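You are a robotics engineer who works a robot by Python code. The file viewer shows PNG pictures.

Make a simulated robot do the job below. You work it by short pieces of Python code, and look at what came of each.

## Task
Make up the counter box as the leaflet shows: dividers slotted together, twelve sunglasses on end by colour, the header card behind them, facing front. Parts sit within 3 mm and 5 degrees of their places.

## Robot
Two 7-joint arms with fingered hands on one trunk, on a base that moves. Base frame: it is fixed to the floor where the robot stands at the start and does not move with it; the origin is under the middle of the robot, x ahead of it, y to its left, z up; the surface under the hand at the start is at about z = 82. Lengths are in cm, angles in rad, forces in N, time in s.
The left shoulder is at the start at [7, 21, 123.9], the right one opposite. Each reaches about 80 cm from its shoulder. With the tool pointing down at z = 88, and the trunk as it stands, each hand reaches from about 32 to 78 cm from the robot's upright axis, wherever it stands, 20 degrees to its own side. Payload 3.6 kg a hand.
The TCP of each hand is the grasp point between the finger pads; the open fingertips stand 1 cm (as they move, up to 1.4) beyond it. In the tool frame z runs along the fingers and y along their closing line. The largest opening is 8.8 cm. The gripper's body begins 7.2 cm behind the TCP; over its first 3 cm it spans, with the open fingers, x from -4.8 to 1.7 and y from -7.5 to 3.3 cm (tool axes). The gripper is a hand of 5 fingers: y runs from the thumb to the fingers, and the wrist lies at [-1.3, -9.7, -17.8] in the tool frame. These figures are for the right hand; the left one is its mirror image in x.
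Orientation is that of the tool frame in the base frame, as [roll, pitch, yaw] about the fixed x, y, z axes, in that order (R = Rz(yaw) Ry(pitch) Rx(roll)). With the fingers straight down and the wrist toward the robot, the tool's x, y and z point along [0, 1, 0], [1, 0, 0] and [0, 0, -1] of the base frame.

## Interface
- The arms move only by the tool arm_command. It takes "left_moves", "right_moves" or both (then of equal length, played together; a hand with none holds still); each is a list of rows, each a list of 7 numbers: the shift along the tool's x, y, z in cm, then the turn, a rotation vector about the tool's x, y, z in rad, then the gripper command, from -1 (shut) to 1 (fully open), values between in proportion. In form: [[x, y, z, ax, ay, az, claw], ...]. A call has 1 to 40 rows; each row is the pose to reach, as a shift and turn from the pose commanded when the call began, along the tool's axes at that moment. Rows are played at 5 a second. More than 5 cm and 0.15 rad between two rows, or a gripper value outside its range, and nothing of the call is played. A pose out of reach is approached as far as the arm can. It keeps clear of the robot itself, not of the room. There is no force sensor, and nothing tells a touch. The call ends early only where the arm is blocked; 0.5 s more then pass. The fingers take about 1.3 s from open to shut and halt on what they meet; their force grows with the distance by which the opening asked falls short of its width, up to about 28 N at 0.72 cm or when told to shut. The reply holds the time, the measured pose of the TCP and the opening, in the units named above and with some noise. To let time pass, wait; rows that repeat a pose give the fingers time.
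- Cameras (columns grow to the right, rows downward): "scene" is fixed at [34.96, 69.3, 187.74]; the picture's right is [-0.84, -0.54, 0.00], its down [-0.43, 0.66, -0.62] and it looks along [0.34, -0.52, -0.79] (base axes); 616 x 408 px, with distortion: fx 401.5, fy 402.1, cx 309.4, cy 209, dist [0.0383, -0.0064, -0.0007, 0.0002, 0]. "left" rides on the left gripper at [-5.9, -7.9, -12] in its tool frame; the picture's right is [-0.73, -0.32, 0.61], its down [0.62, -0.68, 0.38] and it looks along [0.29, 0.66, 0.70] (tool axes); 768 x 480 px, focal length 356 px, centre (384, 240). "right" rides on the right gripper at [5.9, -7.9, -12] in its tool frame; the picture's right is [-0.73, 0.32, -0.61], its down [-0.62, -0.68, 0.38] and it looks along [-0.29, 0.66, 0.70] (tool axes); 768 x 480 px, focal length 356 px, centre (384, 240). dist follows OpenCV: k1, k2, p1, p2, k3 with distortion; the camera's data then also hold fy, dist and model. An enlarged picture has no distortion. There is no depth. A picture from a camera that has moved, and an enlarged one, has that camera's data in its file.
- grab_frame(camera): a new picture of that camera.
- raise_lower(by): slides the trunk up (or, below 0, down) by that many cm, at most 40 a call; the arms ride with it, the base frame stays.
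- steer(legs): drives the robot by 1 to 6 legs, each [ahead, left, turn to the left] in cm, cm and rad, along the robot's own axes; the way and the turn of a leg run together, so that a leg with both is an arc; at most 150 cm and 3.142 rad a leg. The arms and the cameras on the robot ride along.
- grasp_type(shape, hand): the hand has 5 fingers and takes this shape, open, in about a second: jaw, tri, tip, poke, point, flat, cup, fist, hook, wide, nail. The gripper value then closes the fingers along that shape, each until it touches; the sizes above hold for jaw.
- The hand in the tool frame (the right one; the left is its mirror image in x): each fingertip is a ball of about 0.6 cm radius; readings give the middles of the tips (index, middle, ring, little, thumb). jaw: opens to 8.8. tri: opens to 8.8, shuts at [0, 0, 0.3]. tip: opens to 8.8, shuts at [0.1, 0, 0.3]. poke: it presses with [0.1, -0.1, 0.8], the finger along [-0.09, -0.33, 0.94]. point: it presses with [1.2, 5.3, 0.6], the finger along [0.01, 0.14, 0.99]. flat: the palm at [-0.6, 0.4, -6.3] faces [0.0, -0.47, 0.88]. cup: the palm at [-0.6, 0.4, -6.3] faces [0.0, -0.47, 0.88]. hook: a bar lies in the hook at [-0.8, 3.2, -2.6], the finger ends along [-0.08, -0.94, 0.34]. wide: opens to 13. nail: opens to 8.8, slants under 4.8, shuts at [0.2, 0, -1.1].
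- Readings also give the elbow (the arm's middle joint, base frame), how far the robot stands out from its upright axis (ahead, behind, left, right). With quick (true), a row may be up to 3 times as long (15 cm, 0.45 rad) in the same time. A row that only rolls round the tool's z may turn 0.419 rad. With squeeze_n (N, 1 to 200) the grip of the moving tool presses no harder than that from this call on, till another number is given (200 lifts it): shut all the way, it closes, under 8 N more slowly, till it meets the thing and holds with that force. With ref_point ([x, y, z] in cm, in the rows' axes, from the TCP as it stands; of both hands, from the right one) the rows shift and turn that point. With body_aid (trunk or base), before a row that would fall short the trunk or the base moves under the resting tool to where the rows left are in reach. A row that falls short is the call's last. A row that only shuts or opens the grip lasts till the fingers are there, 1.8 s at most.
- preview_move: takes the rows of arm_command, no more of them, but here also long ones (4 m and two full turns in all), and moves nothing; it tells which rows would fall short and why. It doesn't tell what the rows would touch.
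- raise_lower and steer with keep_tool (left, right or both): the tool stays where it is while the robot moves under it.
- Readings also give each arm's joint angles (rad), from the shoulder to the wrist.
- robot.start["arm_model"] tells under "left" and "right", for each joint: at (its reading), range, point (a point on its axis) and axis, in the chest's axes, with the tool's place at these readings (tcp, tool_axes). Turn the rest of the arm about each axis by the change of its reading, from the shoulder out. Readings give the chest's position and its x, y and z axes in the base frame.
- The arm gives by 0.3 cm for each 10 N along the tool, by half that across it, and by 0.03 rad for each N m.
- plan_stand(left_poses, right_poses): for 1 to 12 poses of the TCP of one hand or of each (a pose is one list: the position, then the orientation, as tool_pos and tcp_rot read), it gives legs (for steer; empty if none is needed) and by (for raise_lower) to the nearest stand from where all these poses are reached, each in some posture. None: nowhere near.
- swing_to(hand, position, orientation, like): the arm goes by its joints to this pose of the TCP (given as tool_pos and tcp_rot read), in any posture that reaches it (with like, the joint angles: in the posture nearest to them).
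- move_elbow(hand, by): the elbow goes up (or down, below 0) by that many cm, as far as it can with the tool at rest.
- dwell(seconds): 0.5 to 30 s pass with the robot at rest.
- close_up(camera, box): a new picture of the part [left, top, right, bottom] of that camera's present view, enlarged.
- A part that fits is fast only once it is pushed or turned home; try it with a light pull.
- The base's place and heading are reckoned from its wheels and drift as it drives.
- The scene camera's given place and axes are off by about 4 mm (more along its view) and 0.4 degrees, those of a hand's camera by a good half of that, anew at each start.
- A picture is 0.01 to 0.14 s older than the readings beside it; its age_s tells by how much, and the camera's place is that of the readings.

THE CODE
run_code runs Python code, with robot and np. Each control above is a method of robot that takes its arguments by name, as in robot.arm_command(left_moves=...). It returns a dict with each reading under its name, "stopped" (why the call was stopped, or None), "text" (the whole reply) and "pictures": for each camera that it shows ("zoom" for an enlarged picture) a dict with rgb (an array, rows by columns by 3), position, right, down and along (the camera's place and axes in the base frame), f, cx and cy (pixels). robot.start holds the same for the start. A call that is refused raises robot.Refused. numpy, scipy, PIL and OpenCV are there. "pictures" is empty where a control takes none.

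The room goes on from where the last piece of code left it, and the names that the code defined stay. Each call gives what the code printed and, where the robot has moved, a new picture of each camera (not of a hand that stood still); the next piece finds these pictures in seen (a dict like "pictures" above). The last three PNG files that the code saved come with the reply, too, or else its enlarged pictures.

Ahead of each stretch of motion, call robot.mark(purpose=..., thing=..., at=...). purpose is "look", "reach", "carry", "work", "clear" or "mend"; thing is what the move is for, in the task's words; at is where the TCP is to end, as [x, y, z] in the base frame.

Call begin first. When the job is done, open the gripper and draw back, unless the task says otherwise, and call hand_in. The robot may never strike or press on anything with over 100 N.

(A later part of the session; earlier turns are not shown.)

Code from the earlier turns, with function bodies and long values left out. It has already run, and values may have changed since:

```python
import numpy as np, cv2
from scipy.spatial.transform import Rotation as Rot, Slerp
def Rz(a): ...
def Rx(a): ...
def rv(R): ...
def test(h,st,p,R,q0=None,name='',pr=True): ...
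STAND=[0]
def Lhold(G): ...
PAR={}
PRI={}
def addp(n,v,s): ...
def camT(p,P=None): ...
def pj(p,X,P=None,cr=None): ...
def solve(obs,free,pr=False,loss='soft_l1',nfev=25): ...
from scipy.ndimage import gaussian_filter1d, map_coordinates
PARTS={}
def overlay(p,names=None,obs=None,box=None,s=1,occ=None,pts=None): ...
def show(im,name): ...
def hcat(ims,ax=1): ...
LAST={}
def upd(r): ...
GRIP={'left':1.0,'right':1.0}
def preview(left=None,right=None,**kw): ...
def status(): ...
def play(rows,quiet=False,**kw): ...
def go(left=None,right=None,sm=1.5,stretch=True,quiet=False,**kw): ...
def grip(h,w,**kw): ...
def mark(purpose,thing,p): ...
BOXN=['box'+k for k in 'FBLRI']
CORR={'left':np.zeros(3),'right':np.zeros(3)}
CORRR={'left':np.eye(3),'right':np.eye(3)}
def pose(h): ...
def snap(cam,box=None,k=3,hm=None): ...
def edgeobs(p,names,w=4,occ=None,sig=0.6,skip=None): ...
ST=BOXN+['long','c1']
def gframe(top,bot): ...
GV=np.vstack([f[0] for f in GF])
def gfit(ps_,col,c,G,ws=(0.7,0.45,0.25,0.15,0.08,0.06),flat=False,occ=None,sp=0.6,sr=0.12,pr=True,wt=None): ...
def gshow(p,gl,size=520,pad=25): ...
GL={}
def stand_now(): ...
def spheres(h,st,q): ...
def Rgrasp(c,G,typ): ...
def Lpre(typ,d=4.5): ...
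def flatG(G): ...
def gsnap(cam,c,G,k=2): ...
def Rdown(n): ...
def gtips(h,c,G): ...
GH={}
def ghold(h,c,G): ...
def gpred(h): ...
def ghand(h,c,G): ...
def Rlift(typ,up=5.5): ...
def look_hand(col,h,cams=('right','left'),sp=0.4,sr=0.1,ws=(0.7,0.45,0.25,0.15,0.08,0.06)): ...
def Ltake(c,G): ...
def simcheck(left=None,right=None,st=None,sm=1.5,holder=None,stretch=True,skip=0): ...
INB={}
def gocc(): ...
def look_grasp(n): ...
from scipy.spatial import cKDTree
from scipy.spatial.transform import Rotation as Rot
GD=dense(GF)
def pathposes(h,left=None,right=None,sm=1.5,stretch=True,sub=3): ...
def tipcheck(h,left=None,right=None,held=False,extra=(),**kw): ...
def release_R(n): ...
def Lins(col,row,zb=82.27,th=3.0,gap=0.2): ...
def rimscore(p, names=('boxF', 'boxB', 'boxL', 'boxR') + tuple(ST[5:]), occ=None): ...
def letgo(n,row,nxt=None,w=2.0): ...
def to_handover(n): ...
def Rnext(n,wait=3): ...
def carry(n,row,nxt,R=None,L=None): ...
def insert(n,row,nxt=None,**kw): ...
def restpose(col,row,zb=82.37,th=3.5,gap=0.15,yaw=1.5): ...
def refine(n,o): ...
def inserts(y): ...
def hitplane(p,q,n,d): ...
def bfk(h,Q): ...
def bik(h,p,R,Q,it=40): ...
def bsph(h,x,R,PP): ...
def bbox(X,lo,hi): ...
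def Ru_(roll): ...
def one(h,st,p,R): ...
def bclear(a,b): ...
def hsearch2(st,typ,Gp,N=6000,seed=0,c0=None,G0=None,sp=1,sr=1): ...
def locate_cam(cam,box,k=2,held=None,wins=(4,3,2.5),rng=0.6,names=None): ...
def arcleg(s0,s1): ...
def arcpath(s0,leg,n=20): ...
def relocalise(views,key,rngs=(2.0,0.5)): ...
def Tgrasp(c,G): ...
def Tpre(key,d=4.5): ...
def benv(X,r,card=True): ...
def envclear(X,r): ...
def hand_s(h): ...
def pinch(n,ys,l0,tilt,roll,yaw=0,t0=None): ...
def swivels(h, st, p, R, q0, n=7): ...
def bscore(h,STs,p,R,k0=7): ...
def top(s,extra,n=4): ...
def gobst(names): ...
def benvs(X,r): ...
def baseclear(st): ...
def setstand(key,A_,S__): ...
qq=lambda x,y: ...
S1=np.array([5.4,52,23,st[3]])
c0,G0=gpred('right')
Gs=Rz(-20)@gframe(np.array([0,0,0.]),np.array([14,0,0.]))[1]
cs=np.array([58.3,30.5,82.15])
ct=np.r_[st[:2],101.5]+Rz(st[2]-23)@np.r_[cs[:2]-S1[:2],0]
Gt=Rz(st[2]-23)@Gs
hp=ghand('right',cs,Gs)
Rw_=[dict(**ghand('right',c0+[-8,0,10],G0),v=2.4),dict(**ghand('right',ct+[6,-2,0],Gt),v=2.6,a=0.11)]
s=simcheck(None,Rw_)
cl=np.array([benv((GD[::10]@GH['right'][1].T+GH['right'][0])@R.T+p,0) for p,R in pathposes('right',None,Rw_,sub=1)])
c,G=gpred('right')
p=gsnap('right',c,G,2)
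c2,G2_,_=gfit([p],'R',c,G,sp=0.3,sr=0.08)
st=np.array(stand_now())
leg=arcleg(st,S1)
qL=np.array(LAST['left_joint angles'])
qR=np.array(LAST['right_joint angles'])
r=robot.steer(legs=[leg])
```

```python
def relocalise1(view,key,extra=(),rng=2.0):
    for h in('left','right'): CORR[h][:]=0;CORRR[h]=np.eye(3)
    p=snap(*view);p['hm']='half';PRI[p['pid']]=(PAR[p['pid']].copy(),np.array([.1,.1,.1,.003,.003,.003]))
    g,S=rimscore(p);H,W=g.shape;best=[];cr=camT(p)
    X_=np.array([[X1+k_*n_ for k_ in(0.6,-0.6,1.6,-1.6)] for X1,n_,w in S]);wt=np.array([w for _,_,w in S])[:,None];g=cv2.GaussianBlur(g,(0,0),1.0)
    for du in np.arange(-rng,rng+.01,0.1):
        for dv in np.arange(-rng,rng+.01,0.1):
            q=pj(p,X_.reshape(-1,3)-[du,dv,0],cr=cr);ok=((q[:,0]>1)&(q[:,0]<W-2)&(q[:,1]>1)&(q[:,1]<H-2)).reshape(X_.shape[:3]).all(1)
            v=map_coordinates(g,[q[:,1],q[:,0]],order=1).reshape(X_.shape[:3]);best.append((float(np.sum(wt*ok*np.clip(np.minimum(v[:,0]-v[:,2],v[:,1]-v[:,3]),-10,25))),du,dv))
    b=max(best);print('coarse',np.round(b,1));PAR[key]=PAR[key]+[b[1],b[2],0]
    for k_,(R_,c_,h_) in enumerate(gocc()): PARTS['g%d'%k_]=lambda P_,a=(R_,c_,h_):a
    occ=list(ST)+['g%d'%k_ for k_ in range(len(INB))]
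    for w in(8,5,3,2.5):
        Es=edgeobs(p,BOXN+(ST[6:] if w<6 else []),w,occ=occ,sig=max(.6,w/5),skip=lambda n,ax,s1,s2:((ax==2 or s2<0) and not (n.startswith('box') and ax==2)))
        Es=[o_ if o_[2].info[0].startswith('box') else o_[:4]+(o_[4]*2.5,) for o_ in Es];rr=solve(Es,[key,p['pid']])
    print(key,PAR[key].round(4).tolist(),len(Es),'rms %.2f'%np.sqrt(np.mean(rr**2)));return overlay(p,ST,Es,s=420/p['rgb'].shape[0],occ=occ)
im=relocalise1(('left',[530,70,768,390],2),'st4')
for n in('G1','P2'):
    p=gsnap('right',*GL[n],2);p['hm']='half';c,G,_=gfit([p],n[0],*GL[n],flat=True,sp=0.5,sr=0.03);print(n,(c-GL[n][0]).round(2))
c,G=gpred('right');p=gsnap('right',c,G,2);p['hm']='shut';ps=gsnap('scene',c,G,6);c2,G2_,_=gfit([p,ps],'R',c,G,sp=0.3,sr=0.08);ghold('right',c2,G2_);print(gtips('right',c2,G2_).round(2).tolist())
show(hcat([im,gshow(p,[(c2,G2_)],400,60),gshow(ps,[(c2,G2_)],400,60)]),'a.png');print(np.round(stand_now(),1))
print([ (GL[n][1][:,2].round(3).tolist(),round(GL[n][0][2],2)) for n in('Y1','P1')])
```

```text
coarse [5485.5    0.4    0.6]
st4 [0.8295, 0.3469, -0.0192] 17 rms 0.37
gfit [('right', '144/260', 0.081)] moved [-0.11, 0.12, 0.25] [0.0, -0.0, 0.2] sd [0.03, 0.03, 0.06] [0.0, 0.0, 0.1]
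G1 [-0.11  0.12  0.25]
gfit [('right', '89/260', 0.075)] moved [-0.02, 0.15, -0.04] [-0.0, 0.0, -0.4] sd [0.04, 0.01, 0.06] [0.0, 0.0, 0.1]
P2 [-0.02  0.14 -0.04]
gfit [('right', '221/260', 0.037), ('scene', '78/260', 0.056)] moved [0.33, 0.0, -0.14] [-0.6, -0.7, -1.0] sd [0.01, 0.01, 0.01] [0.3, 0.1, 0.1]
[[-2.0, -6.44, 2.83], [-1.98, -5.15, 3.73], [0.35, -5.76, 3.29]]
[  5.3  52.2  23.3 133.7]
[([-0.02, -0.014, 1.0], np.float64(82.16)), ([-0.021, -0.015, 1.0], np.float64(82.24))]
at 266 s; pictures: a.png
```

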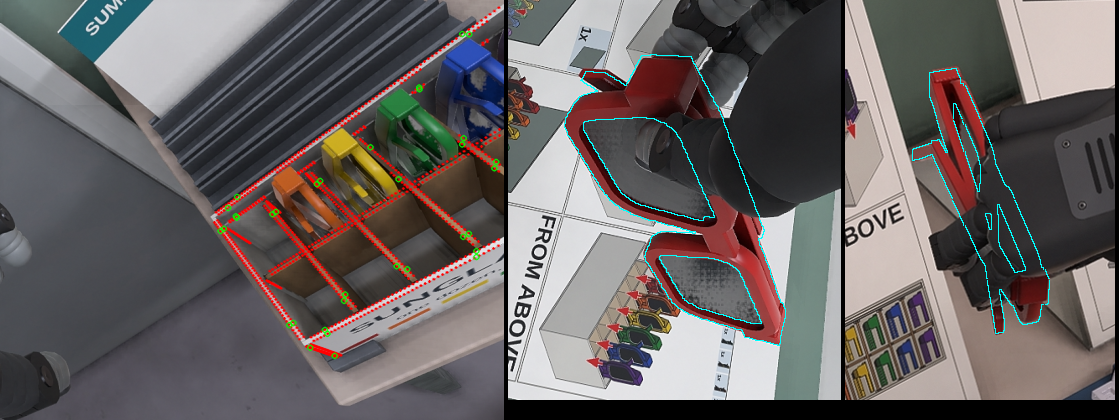

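```python
LOPT={'roll':0.0,'p':np.array([-0.8,-6.6,3.05])}
def Lgrasp(c,G): return c+G@LOPT['p'],G@Lhold(np.eye(3))@Rx(-LOPT['roll'])
LOPT.update(roll=7.0,p=np.array([-0.8,-6.72,3.1]));print(Lgrasp(np.zeros(3),np.eye(3))[1].round(2))
Gs=Rz(-20)@gframe(np.array([0,0,0.]),np.array([14,0,0.]))[1]
Rw_=[dict(**ghand('right',cs+[0.5,0,5],Gs),v=3.4),dict(**ghand('right',cs+[0,0,1.0],Gs),v=1.8)];L=[Lpre('F')]
preview(L,Rw_);s=simcheck(L,Rw_)
mark('carry','red sunglasses onto the table, to grip them at the bridge',Rw_[-1]['p']);go(L,Rw_)
c,G=gpred('right');p=gsnap('right',c,G,2);p['hm']='shut';ps=gsnap('scene',c,G,6);c2,G2_,_=gfit([p,ps],'R',c,G,sp=0.3,sr=0.05);ghold('right',c2,G2_)
V_=GV@G2_.T+c2;print(c2,G2_.T.round(3).tolist(),'zmin',V_[:,2].min());show(hcat([gshow(p,[(c2,G2_)],400,60),gshow(ps,[(c2,G2_)],400,60)]),'a.png')
```

```text
[[ 0.    0.99  0.12]
 [ 0.   -0.12  0.99]
 [ 1.    0.    0.  ]]
22 rows; every row is in reach
left fingertips at the last pose, as now bent (base frame): [[61.2, 29.6, 108.2], [61.5, 28.6, 109.1], [64.5, 31.2, 113.5], [64.7, 30.9, 114.5], [65.8, 30.0, 108.1]]
right fingertips at the last pose, as now bent (base frame): [[62.1, 11.0, 86.1], [63.0, 10.2, 86.9], [60.4, 10.1, 92.4], [60.7, 9.6, 93.3], [61.0, 8.8, 86.5]]
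sim min [Lmarg Lenv Rmarg Renv self g-hand g-env] [ 0.1  14.41  0.25  5.78 20.99] at [ 0 21  3 21 21] of 22
t 271.2
left [ 47.45  52.7  108.57] y [-0.83, -0.547, 0.11] z [0.268, -0.564, -0.781] w 3.06 q [1.796, -0.052, -2.285, 1.388, 0.131, 0.895, 0.342]
right [53.12 33.45 86.75] y [0.291, 0.956, 0.027] z [0.528, -0.137, -0.838] w 1.26 q [-0.606, 0.785, 0.014, 1.895, 0.728, -0.356, -0.866]
gfit [('right', '224/260', 0.036), ('scene', '83/260', 0.06)] moved [-0.25, -0.01, -0.05] [1.1, 2.3, 0.8] sd [0.02, 0.01, 0.01] [0.2, 0.2, 0.1]
[58.06 30.72 83.22] [[-0.324, -0.946, 0.001], [0.945, -0.324, -0.047], [0.045, -0.014, 0.999]] zmin 82.93969882223058
at 271 s; pictures: scene, right, left, a.png
```

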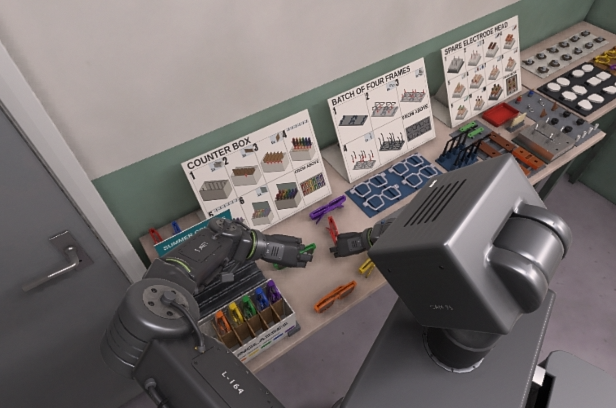

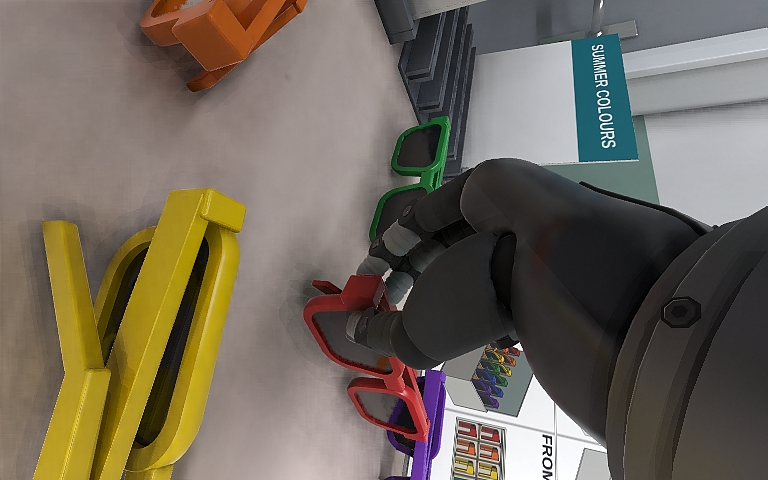

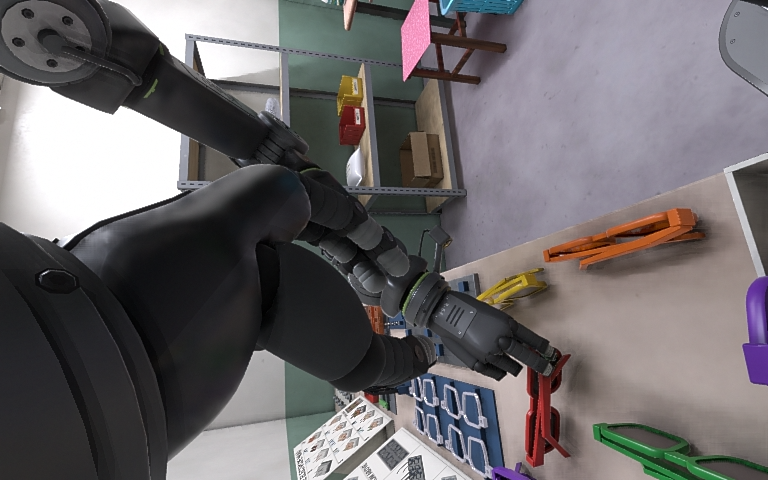

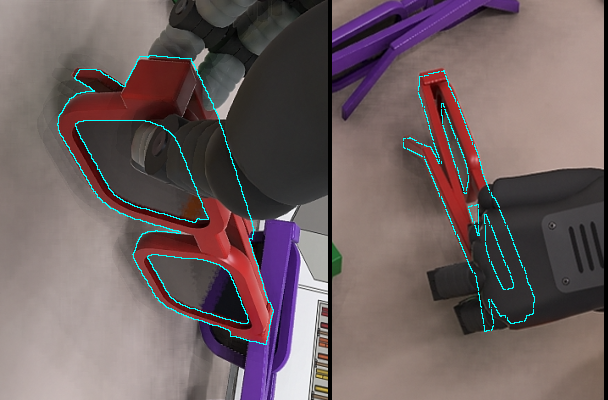

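```python
p0,R0=pose('right');go(None,[dict(p=p0+[0,0,-1.05],v=0.6)],sm=0.7,quiet=True)
c,G=gpred('right');grip('right',3.4,squeeze_n=8,quiet=True)
c[2]=82.15;G=flatG(G);p=gsnap('right',c,G,2);p['hm']='half';pl=gsnap('left',c,G,3);pl['hm']='half'
c,G,_=gfit([p],'R',c,G,sp=0.3,sr=0.04,flat=True);print(c,G[:,0],gtips('right',c,G).round(2).tolist());GL['R2']=(c,G)
pg,Rg=Rgrasp(c,flatG(G),'F');p0,R0=pose('right');Rw_=[dict(p=0.5*(p0+pg)+[0,0,0.3],R=Slerp([0,1],Rot.from_matrix([R0,Rg]))(0.55).as_matrix(),v=1.3,a=0.1),dict(p=pg,R=Rg,v=1.1)]
trr=cKDTree(GD@G.T+c);tp=np.array(LAST['right_fingertips']);X_,r_=hand_s('right')
print([(round(trr.query(tp@R.T+p_)[0].min()-0.6,2),round((trr.query(X_@R.T+p_)[0]-r_).min(),1)) for p_,R in pathposes('right',None,Rw_,sub=1)]);preview(None,Rw_)
show(hcat([gshow(p,[(c,G)],400,60),gshow(pl,[(c,G)],400,60)]),'a.png')
```

```text
gfit [('right', '207/260', 0.034)] moved [0.51, -0.06, -0.01] [0.0, 0.0, -0.5] sd [0.04, 0.01, 0.02] [0.0, 0.0, 0.1]
[58.5  30.62 82.14] [-0.33 -0.94  0.  ] [[-3.12, -6.54, 2.75], [-3.12, -5.34, 3.46], [1.59, -5.79, 3.11]]
[(np.float64(0.75), np.float64(2.0)), (np.float64(0.69), np.float64(2.0)), (np.float64(0.56), np.float64(2.0)), (np.float64(0.57), np.float64(2.1)), (np.float64(0.58), np.float64(2.2)), (np.float64(0.58), np.float64(2.2)), (np.float64(0.57), np.float64(2.1)), (np.float64(0.6), np.float64(1.9)), (np.float64(0.59), np.float64(1.8))]
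8 rows; every row is in reach
right fingertips at the last pose, as now bent (base frame): [[67.3, 8.2, 85.4], [68.4, 7.3, 85.5], [67.5, 4.2, 90.5], [68.2, 3.5, 91.0], [64.8, 4.2, 85.6]]
at 274 s; pictures: scene, right, a.png
```

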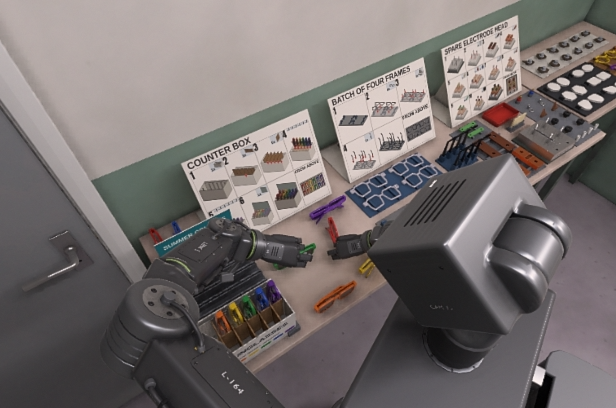

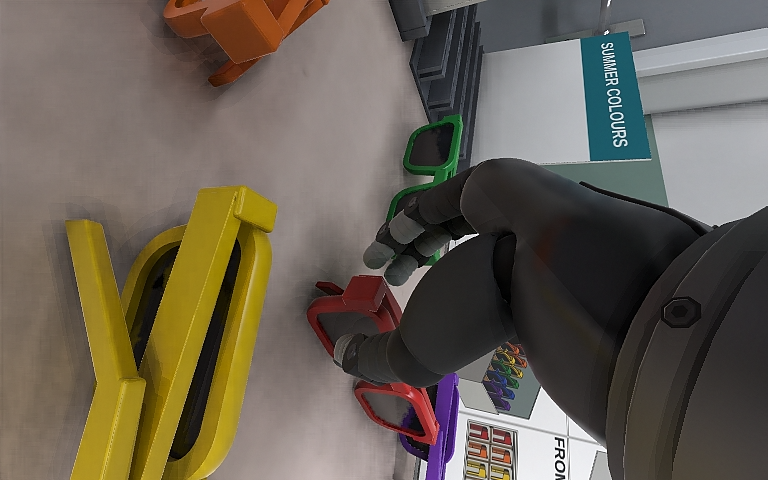

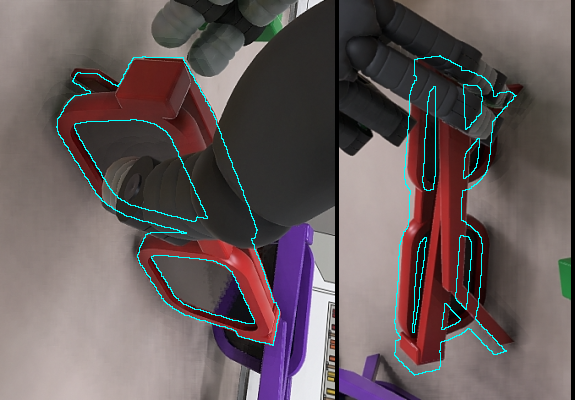

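```python
mark('reach','red sunglasses (at the bridge)',pg);go(None,Rw_,quiet=True);grip('right',0,squeeze_n=8)
show(hcat(look_grasp('R2')),'a.png')
Rw_=Rlift('F');preview(None,Rw_);s=simcheck(None,Rw_,holder='right');print(s.round(1).T[2:])
```

```text
t 277.7
left [ 47.47  52.7  108.58] y [-0.83, -0.547, 0.11] z [0.269, -0.565, -0.78] w 3.06 q [1.799, -0.049, -2.283, 1.395, 0.133, 0.892, 0.344]
right [58.66 31.66 85.86] y [0.329, 0.944, 0.01] z [0.01, 0.007, -1.0] w 1.57 q [-0.058, 1.002, -0.302, 1.415, 1.669, -0.792, -1.178]
gfit [('right', '246/260', 0.028)] moved [-0.21, -0.19, 0.09] [-0.1, 0.2, 2.0] sd [0.01, 0.02, 0.03] [0.3, 0.3, 0.2]
tips in glasses frame [[-2.38, -0.84, 3.27], [-2.74, 0.78, 3.31], [0.47, -0.11, 3.33]]
12 rows; every row is in reach
right fingertips at the last pose, as now bent (base frame): [[66.5, 23.5, 100.5], [67.0, 22.5, 99.3], [66.3, 17.2, 101.7], [66.4, 16.2, 101.3], [63.8, 22.2, 100.1]]
sim min [Lmarg Lenv Rmarg Renv self g-hand g-env] [ 0.28 14.63  0.61  5.89 12.08  3.58  0.  ] at [ 0  0  5  0 11 11  0] of 12
[[ 0.6  0.6  0.6  0.6  0.6  0.6  0.6  0.6  0.6  0.7  0.7  0.7]
 [ 5.9  8.1 10.3 11.6 12.6 13.4 14.  14.7 13.3 12.  10.8 10.4]
 [26.  25.2 24.1 22.5 20.8 19.2 17.7 16.3 14.9 13.6 12.5 12.1]
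 [28.5 26.9 24.8 22.1 19.3 16.5 13.8 11.2  8.6  6.3  4.3  3.6]
 [ 0.   0.   1.1  1.9  2.4  3.   3.7  4.4  5.2  6.1  6.9  7.2]]
at 278 s; pictures: scene, right, a.png
```

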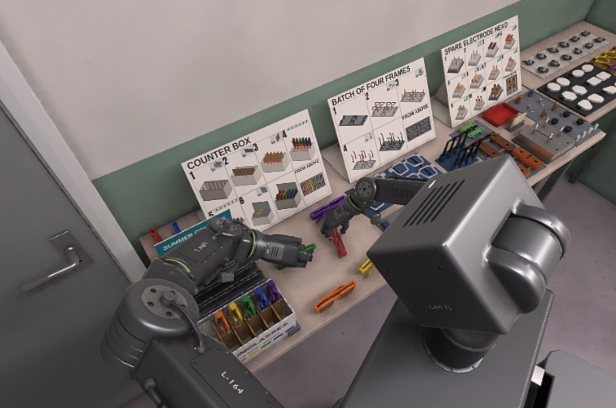

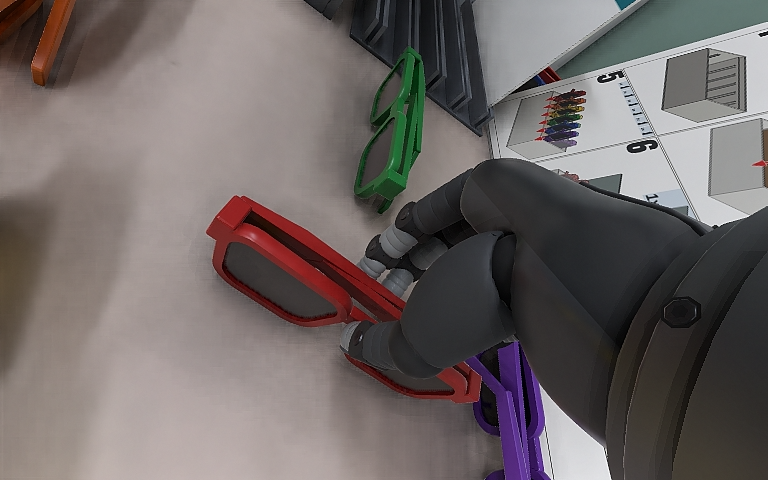

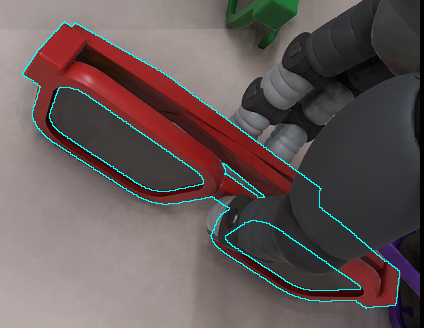

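```python
mark('carry','red sunglasses to the hand-over',Rw_[-1]['p']);go(None,Rw_,quiet=True)
o,P_=look_hand('R','right');show(refine('R2',o),'b.png');L=Ltake(*o['left']);preview(L);simcheck(L)
c1,G1=restpose('R','back',93.5,th=2,gap=0.3);pg,Rg=Lgrasp(c1,G1);pg2,Rg2=Lgrasp(*restpose('R','back'))
preview(L+[dict(p=pg+[-5,-18,2],R=Rg),dict(p=pg),dict(p=pg2)]);s=simcheck(L+[dict(p=pg+[-5,-18,2],R=Rg),dict(p=pg),dict(p=pg2)]);print(s[:,0].round(2))
```

```text
gfit [('right', '228/260', 0.027)] moved [-0.0, -0.03, -0.01] [-1.0, -0.8, 0.1] sd [0.01, 0.03, 0.02] [0.4, 0.1, 0.2]
gfit [('left', '149/260', 0.043)] moved [-0.33, 0.35, 0.08] [-0.6, 0.4, -0.5] sd [0.01, 0.07, 0.05] [0.2, 0.2, 0.4]
gfit [('left', '158/260', 0.043)] moved [-0.03, 0.05, 0.04] [0.3, -0.4, -0.6] sd [0.01, 0.07, 0.05] [0.2, 0.2, 0.4]
top end: left [ 48.83  50.33 104.96] right [ 49.14  49.86 104.85]
6 rows; every row is in reach
left fingertips at the last pose, as now bent (base frame): [[61.7, 27.1, 104.7], [61.9, 26.0, 105.6], [64.8, 28.7, 110.0], [65.1, 28.4, 111.0], [66.1, 27.3, 104.7]]
sim min [Lmarg Lenv Rmarg Renv self g-hand g-env] [ 0.37 10.82  0.67 10.56  8.26] at [5 5 0 0 5] of 6
21 rows; every row is in reach
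left fingertips at the last pose, as now bent (base frame): [[74.0, 48.6, 96.1], [75.3, 48.1, 96.2], [77.6, 50.8, 100.8], [78.5, 50.7, 101.4], [76.1, 52.4, 95.6]]
sim min [Lmarg Lenv Rmarg Renv self g-hand g-env] [ 0.37  1.41  0.67 10.56  8.75] at [17 20  0  0  4] of 21
[0.43 0.44 0.42 0.4  0.42 0.48 0.53 0.57 0.61 0.64 0.66 0.68 0.69 0.68 0.58 0.49 0.41 0.37 0.4  0.41 0.41]
at 281 s; pictures: scene, right, a.png, b.png
```

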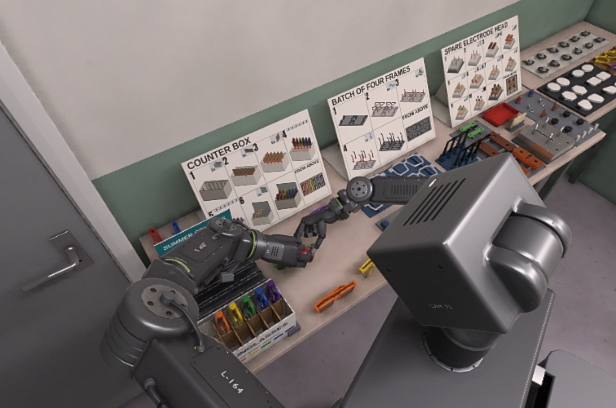

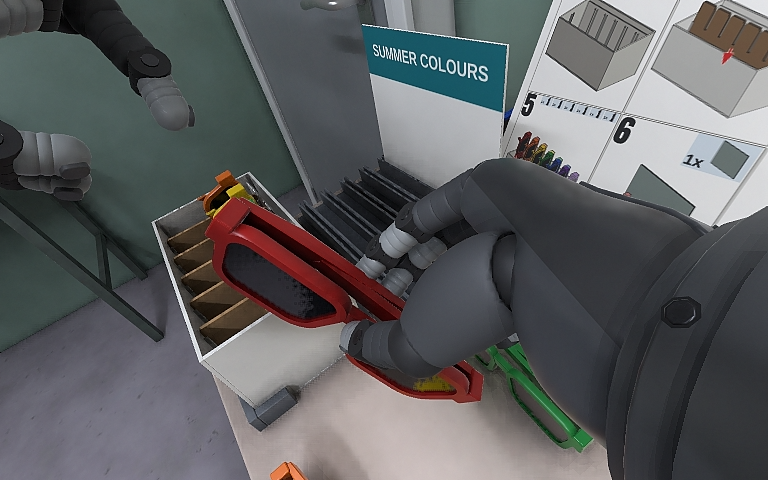

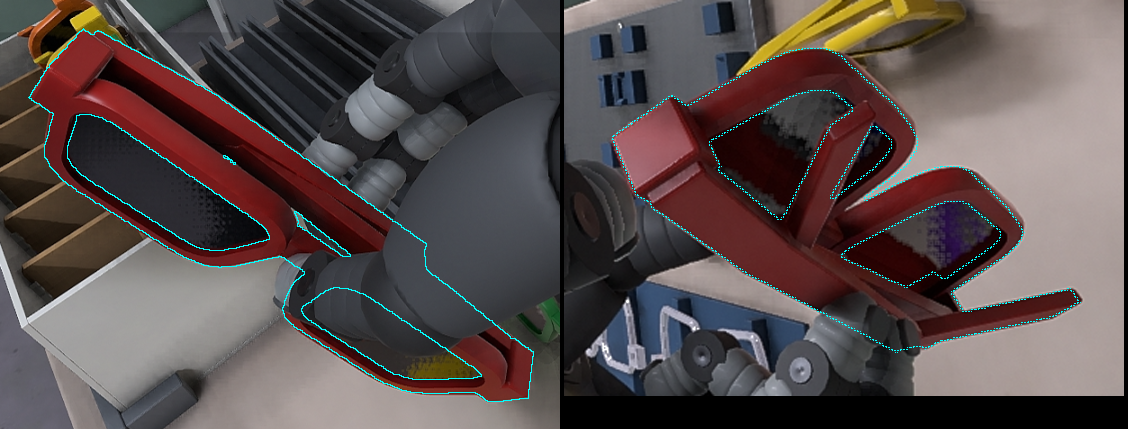

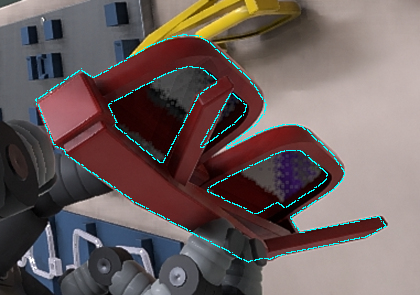

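```python
L=Ltake(*o['left']);mark('reach','red sunglasses (left hand takes the top end)',L[-1]['p']);go(L,quiet=True)
pl=gsnap('left',*o['left'],2);pl['hm']='half';c,G,_=gfit([pl],'R',*o['left'],sp=0.25,sr=0.02,ws=(0.45,0.25,0.15,0.1,0.08,0.06))
p0,R0=pose('left');print('TCP in glasses frame',((p0-c)@G).round(2),gtips('left',c,G).round(2).tolist());o['left']=(c,G)
pr_=snap('right',[60,110,320,290],2.6);show(hcat([gshow(pl,[(c,G)],420),pr_['rgb']]),'a.png')
```

```text
gfit [('left', '162/260', 0.033)] moved [0.17, -0.08, -0.0] [-1.6, 2.1, -1.0] sd [0.01, 0.06, 0.04] [0.2, 0.3, 0.4]
TCP in glasses frame [-0.37 -6.68  3.13] [[1.62, -6.53, 2.41], [1.84, -6.53, 3.75], [-2.53, -6.18, 3.19]]
at 282 s; pictures: scene, left, a.png
```

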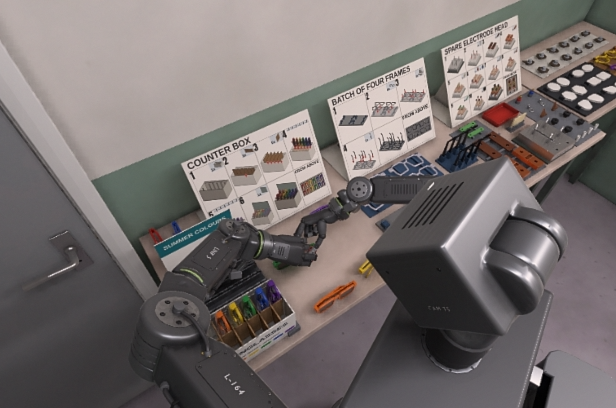

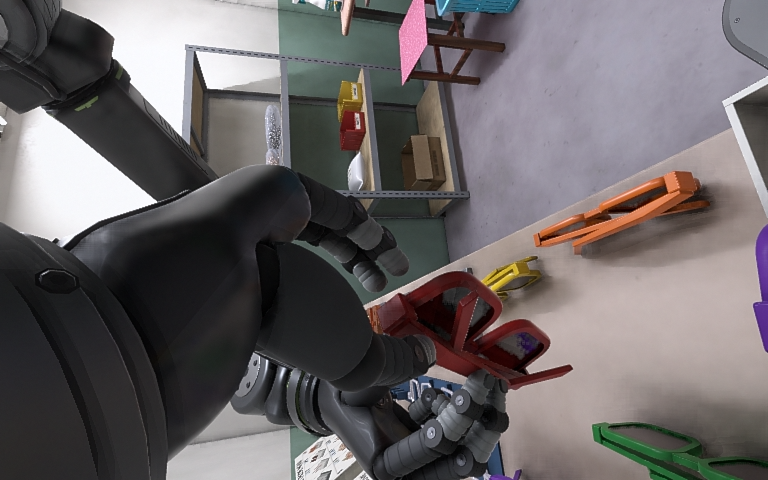

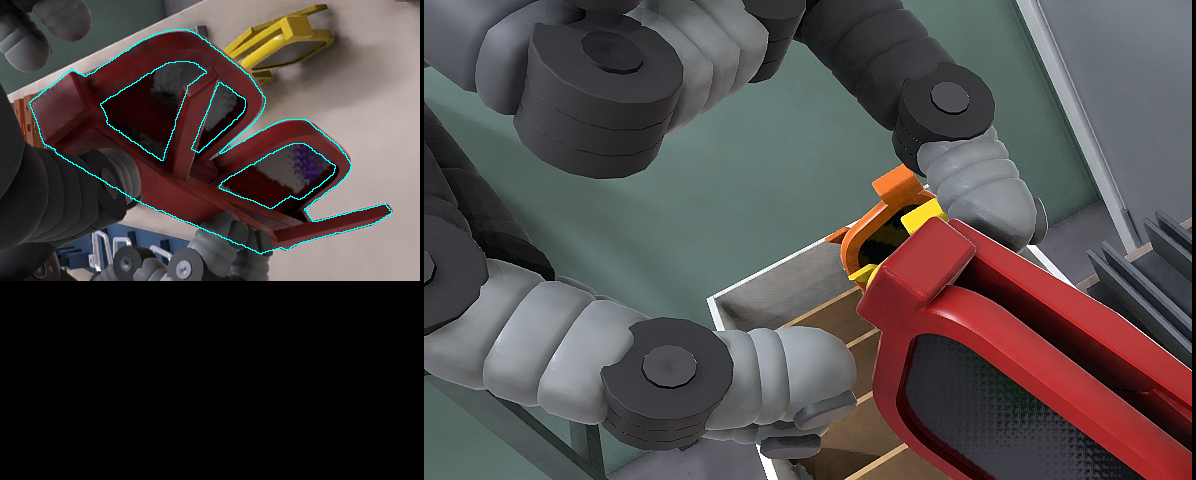

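```python
def close_centred(c,G):
    p0,R0=pose('left');d=R0.T@(Lgrasp(c,G)[0]-p0);d=d if np.abs(d).max()>0.15 else 0*d
    if d.any(): play({'left':np.array([list(d)+[0,0,0,GRIP['left']]])},quiet=True)
    grip('left',0,squeeze_n=8,quiet=True);ghold('left',c,G);print('shift',d.round(2),'w',LAST['left_width'])
close_centred(*o['left']);o=release_R('R2')
def Lto_over(col,row,zb=93.3,zt=97.6):
    c0,G0=gpred('left');c1,G1=restpose(col,row,zb,th=2.0,gap=0.3);Gm=Slerp([0,1],Rot.from_matrix([G0,G1]))(0.8).as_matrix();dz=zt-zb
    return [dict(wait=1.2),dict(**ghand('left',np.array([c1[0]-4,54,c1[2]+dz+0.5]),Gm)),dict(**ghand('left',c1+[-0.3,0.1,dz],G1),v=3.4),dict(**ghand('left',c1+[0,0.1,0],G1),v=1.5)]
L=Lto_over('R','back');R=Rnext('O1');preview(L,R);s=simcheck(L,R,holder='left');t_=tipcheck('left',L,R,held=True);print(t_[::2,1].round(1).tolist())
```

```text
shift [-0.04 -0.43 -0.08] w 1.27
gfit [('left', '155/260', 0.035)] moved [-0.27, 0.04, -0.09] [0.5, 1.5, -3.4] sd [0.01, 0.06, 0.04] [0.2, 0.3, 0.4]
gfit [('right', '207/260', 0.029)] moved [0.25, -0.35, -0.11] [0.2, -0.0, 0.7] sd [0.01, 0.03, 0.02] [0.4, 0.1, 0.2]
tips [[0.5, -6.5, 2.35], [0.5, -6.6, 3.8], [-1.97, -6.61, 3.07]] w 1.2
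20 rows; every row is in reach
left fingertips at the last pose, as now bent (base frame): [[74.4, 49.6, 106.9], [75.7, 49.1, 107.0], [77.3, 50.5, 112.8], [78.2, 50.2, 113.2], [75.9, 51.6, 106.9]]
right fingertips at the last pose, as now bent (base frame): [[58.6, 22.4, 89.4], [58.1, 21.1, 89.5], [54.8, 20.8, 94.4], [54.4, 20.0, 95.1], [53.6, 23.5, 89.6]]
sim min [Lmarg Lenv Rmarg Renv self g-hand g-env] [ 0.37 10.84  0.07  8.84  8.73  0.71  0.75] at [ 0  0 13 19  0  0 19] of 20
left tips/held vs standing pairs: min [9.98 1.22] at [60 47] of 61 start [10.01  7.86]
[7.9, 7.9, 7.9, 8.0, 8.3, 8.3, 8.2, 7.5, 6.6, 5.7, 5.0, 4.5, 4.3, 4.3, 3.9, 2.8, 2.1, 2.1, 1.9, 1.7, 1.7, 1.5, 1.4, 1.3, 1.7, 1.9, 2.1, 2.0, 1.8, 1.7, 1.7]
at 287 s; pictures: scene, right, left, a.png
```

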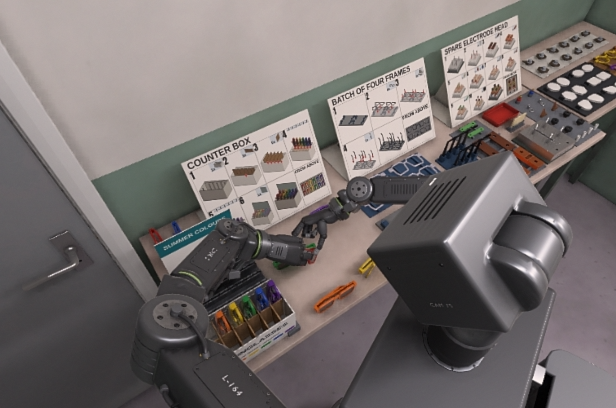

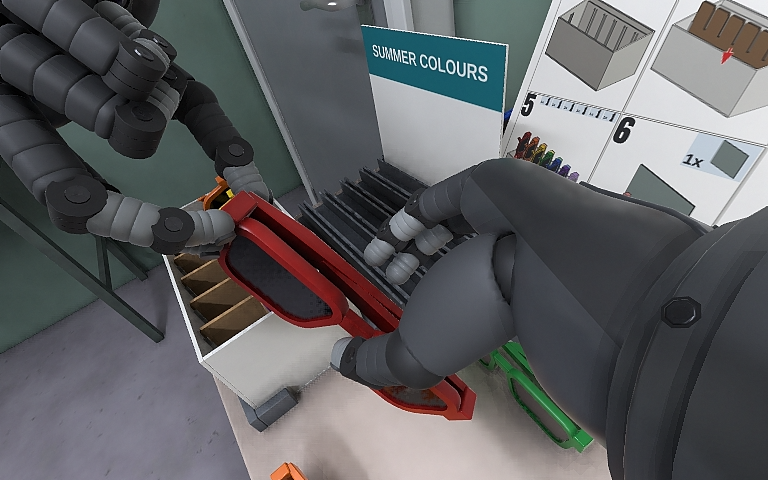

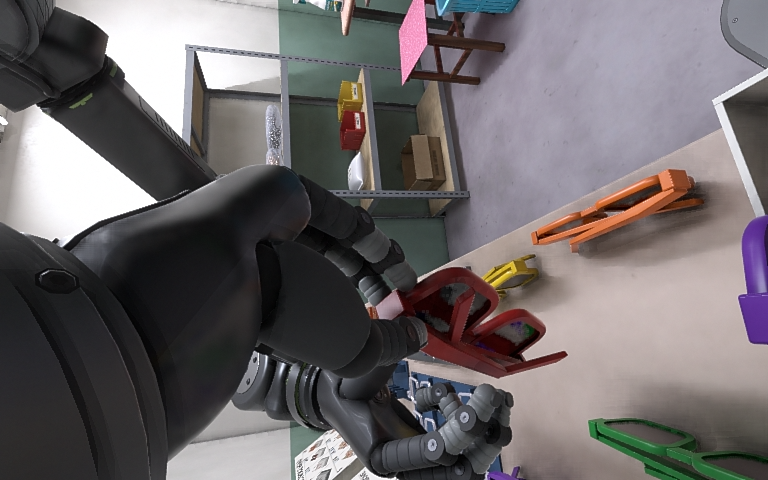

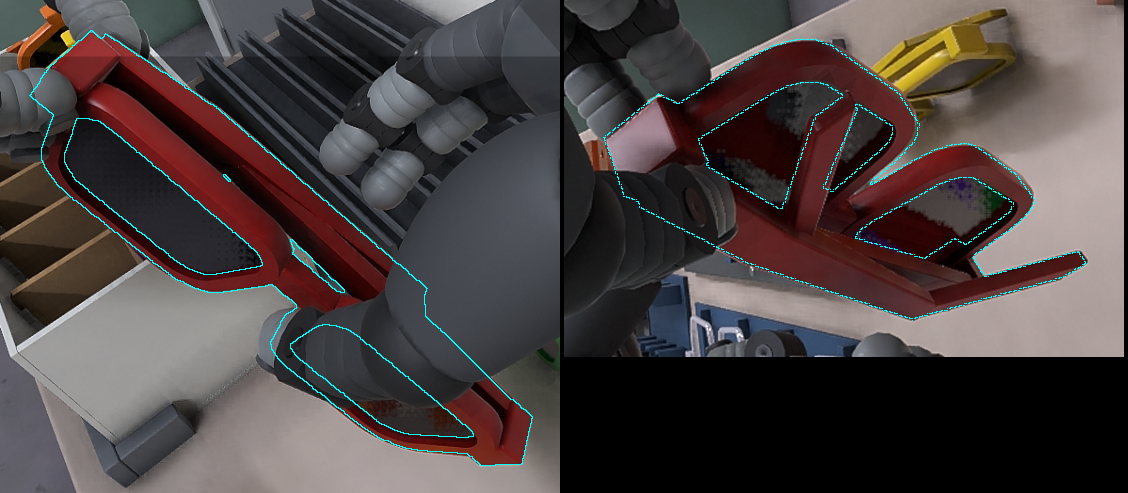

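```python
carry('R2','back','O1',L=Lto_over('R','back',93.4,98.2))
c,G=gpred('left');p0,R0=pose('left');print('hand roll vs pair',np.degrees(rv((G@Lhold(np.eye(3))).T@R0)).round(1))
```

```text
sim min [Lmarg Lenv Rmarg Renv self g-hand g-env] [ 0.37 10.84  0.07  8.84  8.73  0.71  0.85] at [ 0  0 13 19  0  0 19] of 20
left tips/held vs standing pairs: min [10.01  1.66] at [ 0 60] of 61 start [10.01  7.86]
t 291.5
left [ 50.67  76.14 107.12] y [0.048, -0.999, 0.027] z [0.06, -0.024, -0.998] w 1.23 q [1.799, 0.401, -2.244, 1.414, -0.428, 0.824, 1.543]
right [43.18 43.07 89.59] y [0.999, 0.033, -0.005] z [-0.004, -0.003, -1.0] w 3.39 q [-0.072, 0.998, -0.906, 2.29, -0.169, -1.368, 1.593]
gfit [('right', '248/260', 0.026)] moved [-0.11, 0.04, -0.19] [-0.5, -0.0, -0.2] sd [0.02, 0.01, 0.04] [0.5, 0.2, 0.2]
O1 [42.14 43.14 82.03] f [-1.0, -0.024, -0.018] t [-0.018, -0.0, 1.0]
box edges [19, 12] rms 0.41 corr [0.24 0.05 0.18] [47.967, 67.616, 0.013]
by the hand: centre [  2.28   9.04 100.44] low part u 0.34..4.54 v 7.83..10.21 zmin 93.44 rot [ 0.2 -2.2  1.4]
gfit [('left', '136/260', 0.04), ('scene', '162/260', 0.053)] moved [0.2, -0.16, -0.13] [-0.4, -0.8, 1.0] sd [0.01, 0.01, 0.02] [0.1, 0.1, 0.2]
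centre [  2.48   8.87 100.3 ] low part u 0.58..4.83 v 7.60..10.04 zmin 93.32 rot [-0.2 -2.9  2.4]
hand roll vs pair [-1.3  0.7  0.3]
at 292 s; pictures: scene, right, left, a.png, b.png
```

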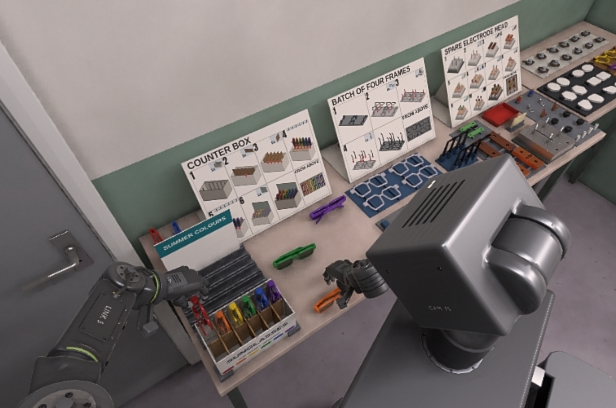

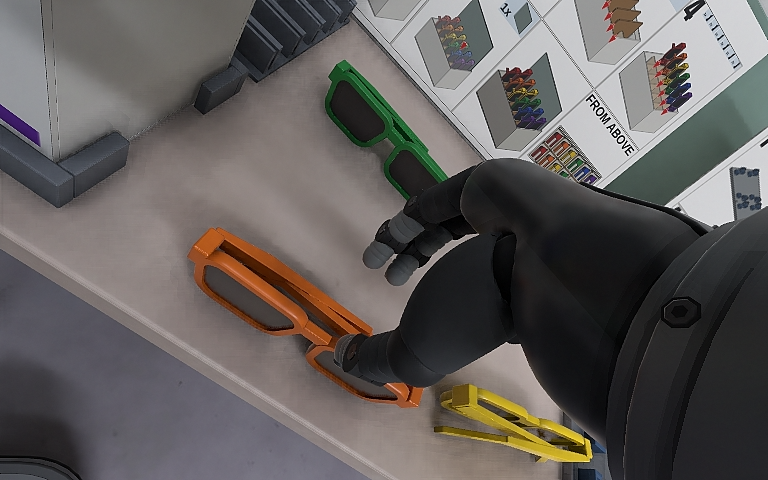

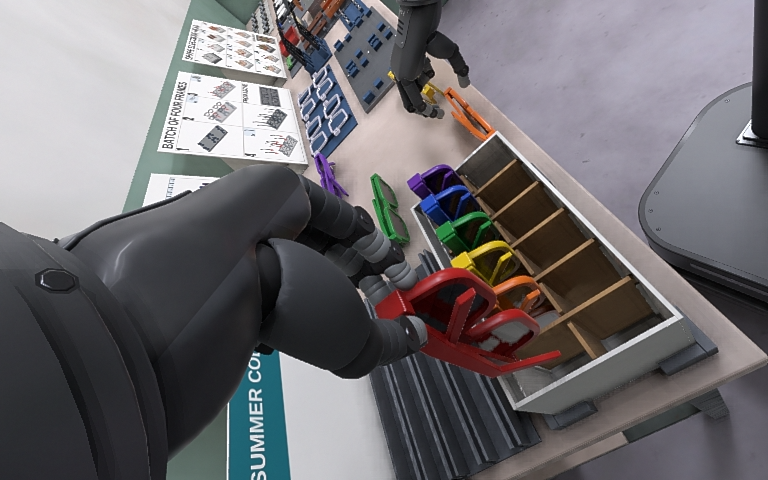

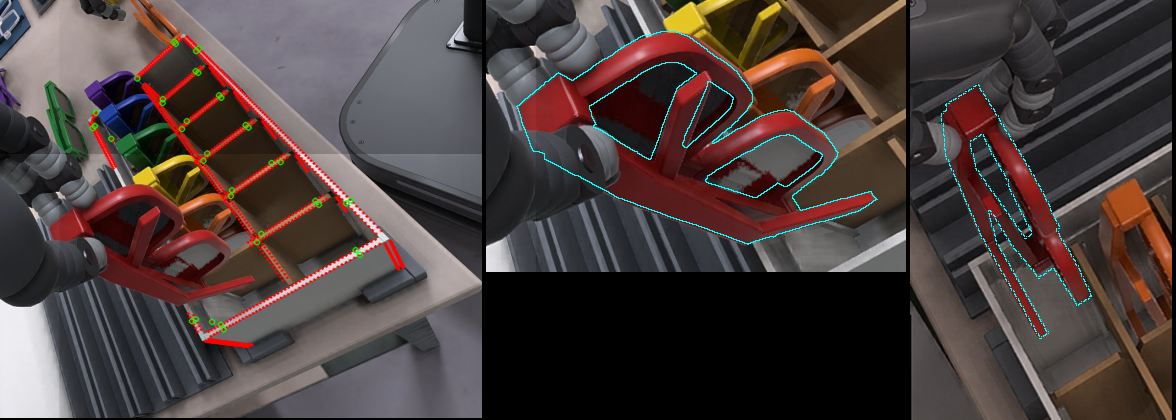

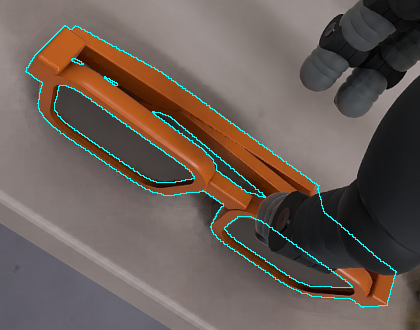

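```python
preview(Lins('R','back'),Rdown('O1'))
P=insert('R2','back','O1',zb=82.35,gap=0.3)
ps=snap('scene',[190,290,250,345],6);show(ps['rgb'],'b.png')
```

```text
10 rows; every row is in reach
left fingertips at the last pose, as now bent (base frame): [[74.0, 49.8, 95.9], [75.3, 49.2, 96.0], [76.9, 50.5, 101.8], [77.9, 50.3, 102.3], [75.5, 51.8, 96.0]]
right fingertips at the last pose, as now bent (base frame): [[58.6, 22.5, 85.3], [58.1, 21.2, 85.4], [54.8, 20.9, 90.3], [54.4, 20.0, 90.9], [53.9, 23.5, 85.4]]
left tips/held vs standing pairs: min [1.05 1.17] at [30 28] of 31 start [10.1   1.47]
t 293.9
left [50.6  76.3  96.46] y [0.039, -0.999, 0.029] z [0.066, -0.026, -0.997] w 1.24 q [1.536, 0.344, -2.232, 1.236, -0.459, 0.756, 1.393]
right [43.16 43.29 85.76] y [1.0, 0.023, 0.006] z [0.006, -0.001, -1.0] w 3.39 q [-0.091, 0.929, -0.93, 2.15, -0.248, -1.286, 1.621]
box edges [17, 12] rms 0.56 corr [ 0.23 -0.06  0.13] [47.968, 67.617, 0.013]
by the hand: centre [ 2.18  8.87 89.41] low part u 0.29..4.54 v 7.63..10.03 zmin 82.43 rot [-0.2 -3.1  1.9]
gfit [('left', '134/260', 0.037), ('scene', '136/260', 0.063)] moved [-0.06, -0.06, -0.1] [-0.0, 0.3, -0.5] sd [0.03, 0.01, 0.02] [0.1, 0.3, 0.2]
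centre [ 2.13  8.82 89.31] low part u 0.22..4.45 v 7.59..9.96 zmin 82.32 rot [-0.2 -2.8  1.3]
at 294 s; pictures: scene, right, left, a.png, b.png
```

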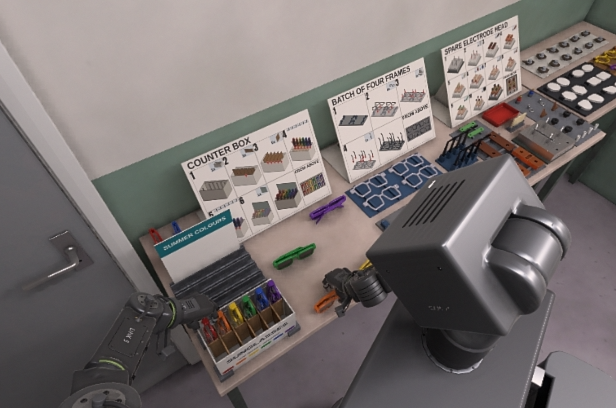

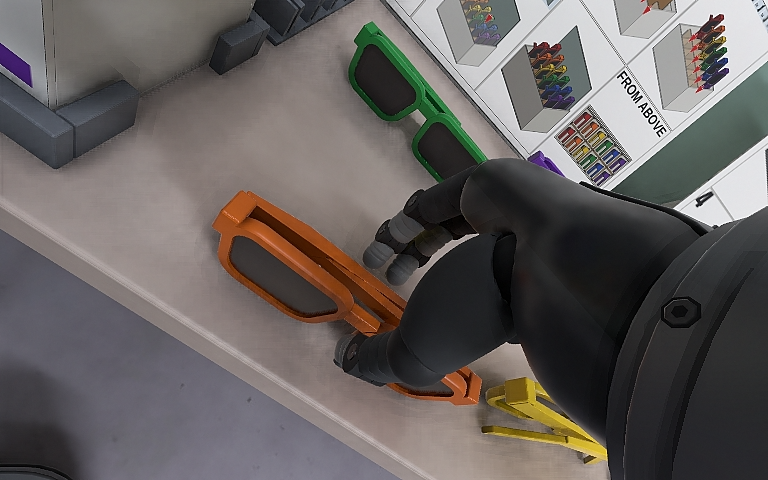

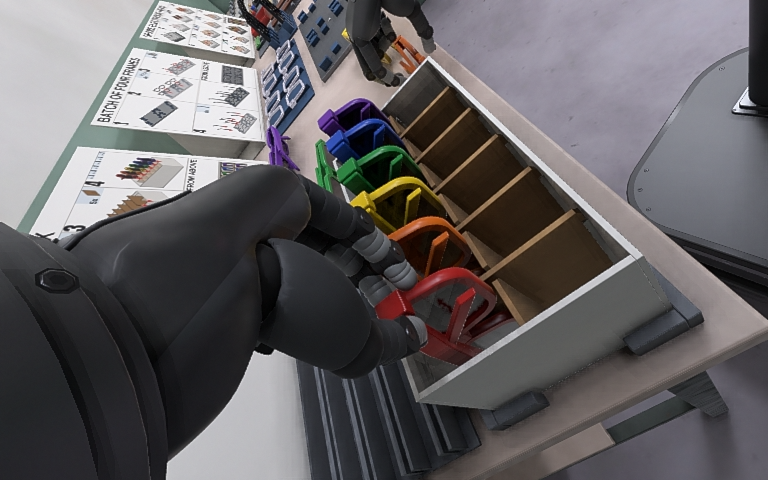

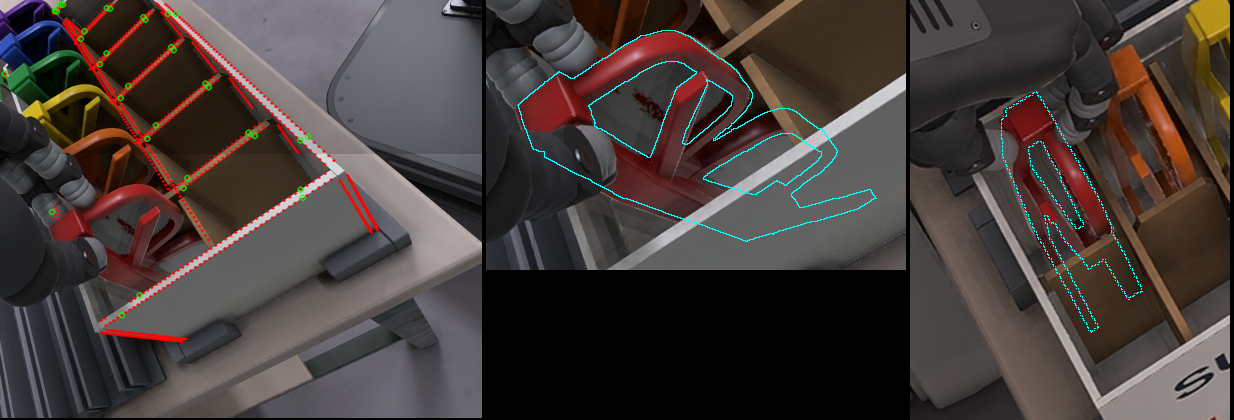

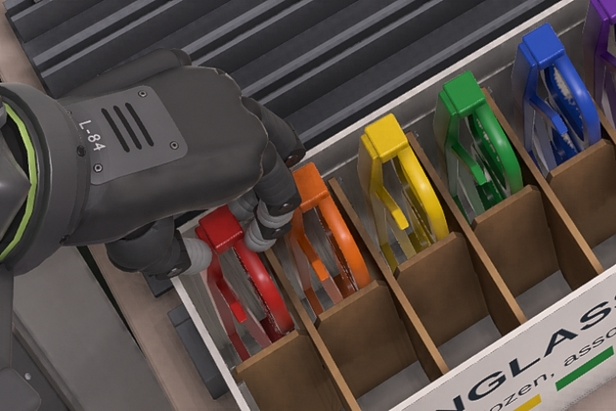

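```python
letgo('R2','back','O1',w=1.9)
LOPT.update(roll=0.0,p=np.array([-0.8,-6.62,3.08]))
import shutil;shutil.copy('a.png','c.png')
o=to_handover('O1');show(refine('O1',o),'b.png')
```

```text
t 295.4
left [50.57 76.19 96.44] y [0.04, -0.999, 0.025] z [0.07, -0.022, -0.997] w 1.78 q [1.536, 0.344, -2.232, 1.236, -0.459, 0.756, 1.393]
right [43.15 43.26 85.77] y [1.0, 0.023, 0.006] z [0.006, -0.001, -1.0] w 1.68 q [-0.091, 0.929, -0.93, 2.15, -0.248, -1.286, 1.623]
gfit [('left', '121/260', 0.04), ('scene', '126/260', 0.067)] moved [-0.18, -0.15, -0.17] [0.7, 1.8, 0.0] sd [0.04, 0.01, 0.02] [0.1, 0.4, 0.3]
centre [ 1.86  8.81 89.17] low part u -0.11..4.06 v 7.67..10.05 zmin 82.15 rot [ 0.7 -1.8  0. ]
top block [ 2.88  8.18 96.21]
gfit [('right', '255/260', 0.026)] moved [-0.13, 0.04, 0.03] [-0.4, 2.5, 0.5] sd [0.02, 0.01, 0.03] [0.3, 0.2, 0.2]
tips in glasses frame [[-2.37, -0.79, 3.32], [-2.57, 0.64, 3.42], [0.54, -0.08, 3.39]]
sim min [Lmarg Lenv Rmarg Renv self g-hand g-env] [ 0.49  2.11  0.07  5.78 11.85  3.19  0.  ] at [10  0  2  0 11 11  0] of 12
left tips/held vs standing pairs: min [-0.13] at [0] of 37 start [-0.13]
gfit [('right', '213/260', 0.032)] moved [-0.12, -0.06, 0.02] [-0.7, 0.0, 0.2] sd [0.01, 0.03, 0.02] [0.4, 0.1, 0.2]
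gfit [('left', '134/260', 0.039)] moved [0.1, -0.06, 0.22] [0.4, -0.2, -0.7] sd [0.02, 0.06, 0.05] [0.2, 0.2, 0.4]
L-R [ 0.12 -0.02  0.22] off plan [-0.   -0.07 -0.06] [-0.9  0.3  0. ]
gfit [('left', '135/260', 0.038)] moved [-0.01, 0.02, 0.03] [0.1, -0.2, -0.4] sd [0.02, 0.07, 0.05] [0.2, 0.2, 0.4]
top end: left [ 48.87  49.81 105.21] right [ 48.77  49.85 104.96]
at 299 s; pictures: scene, right, left, c.png, a.png, b.png
```

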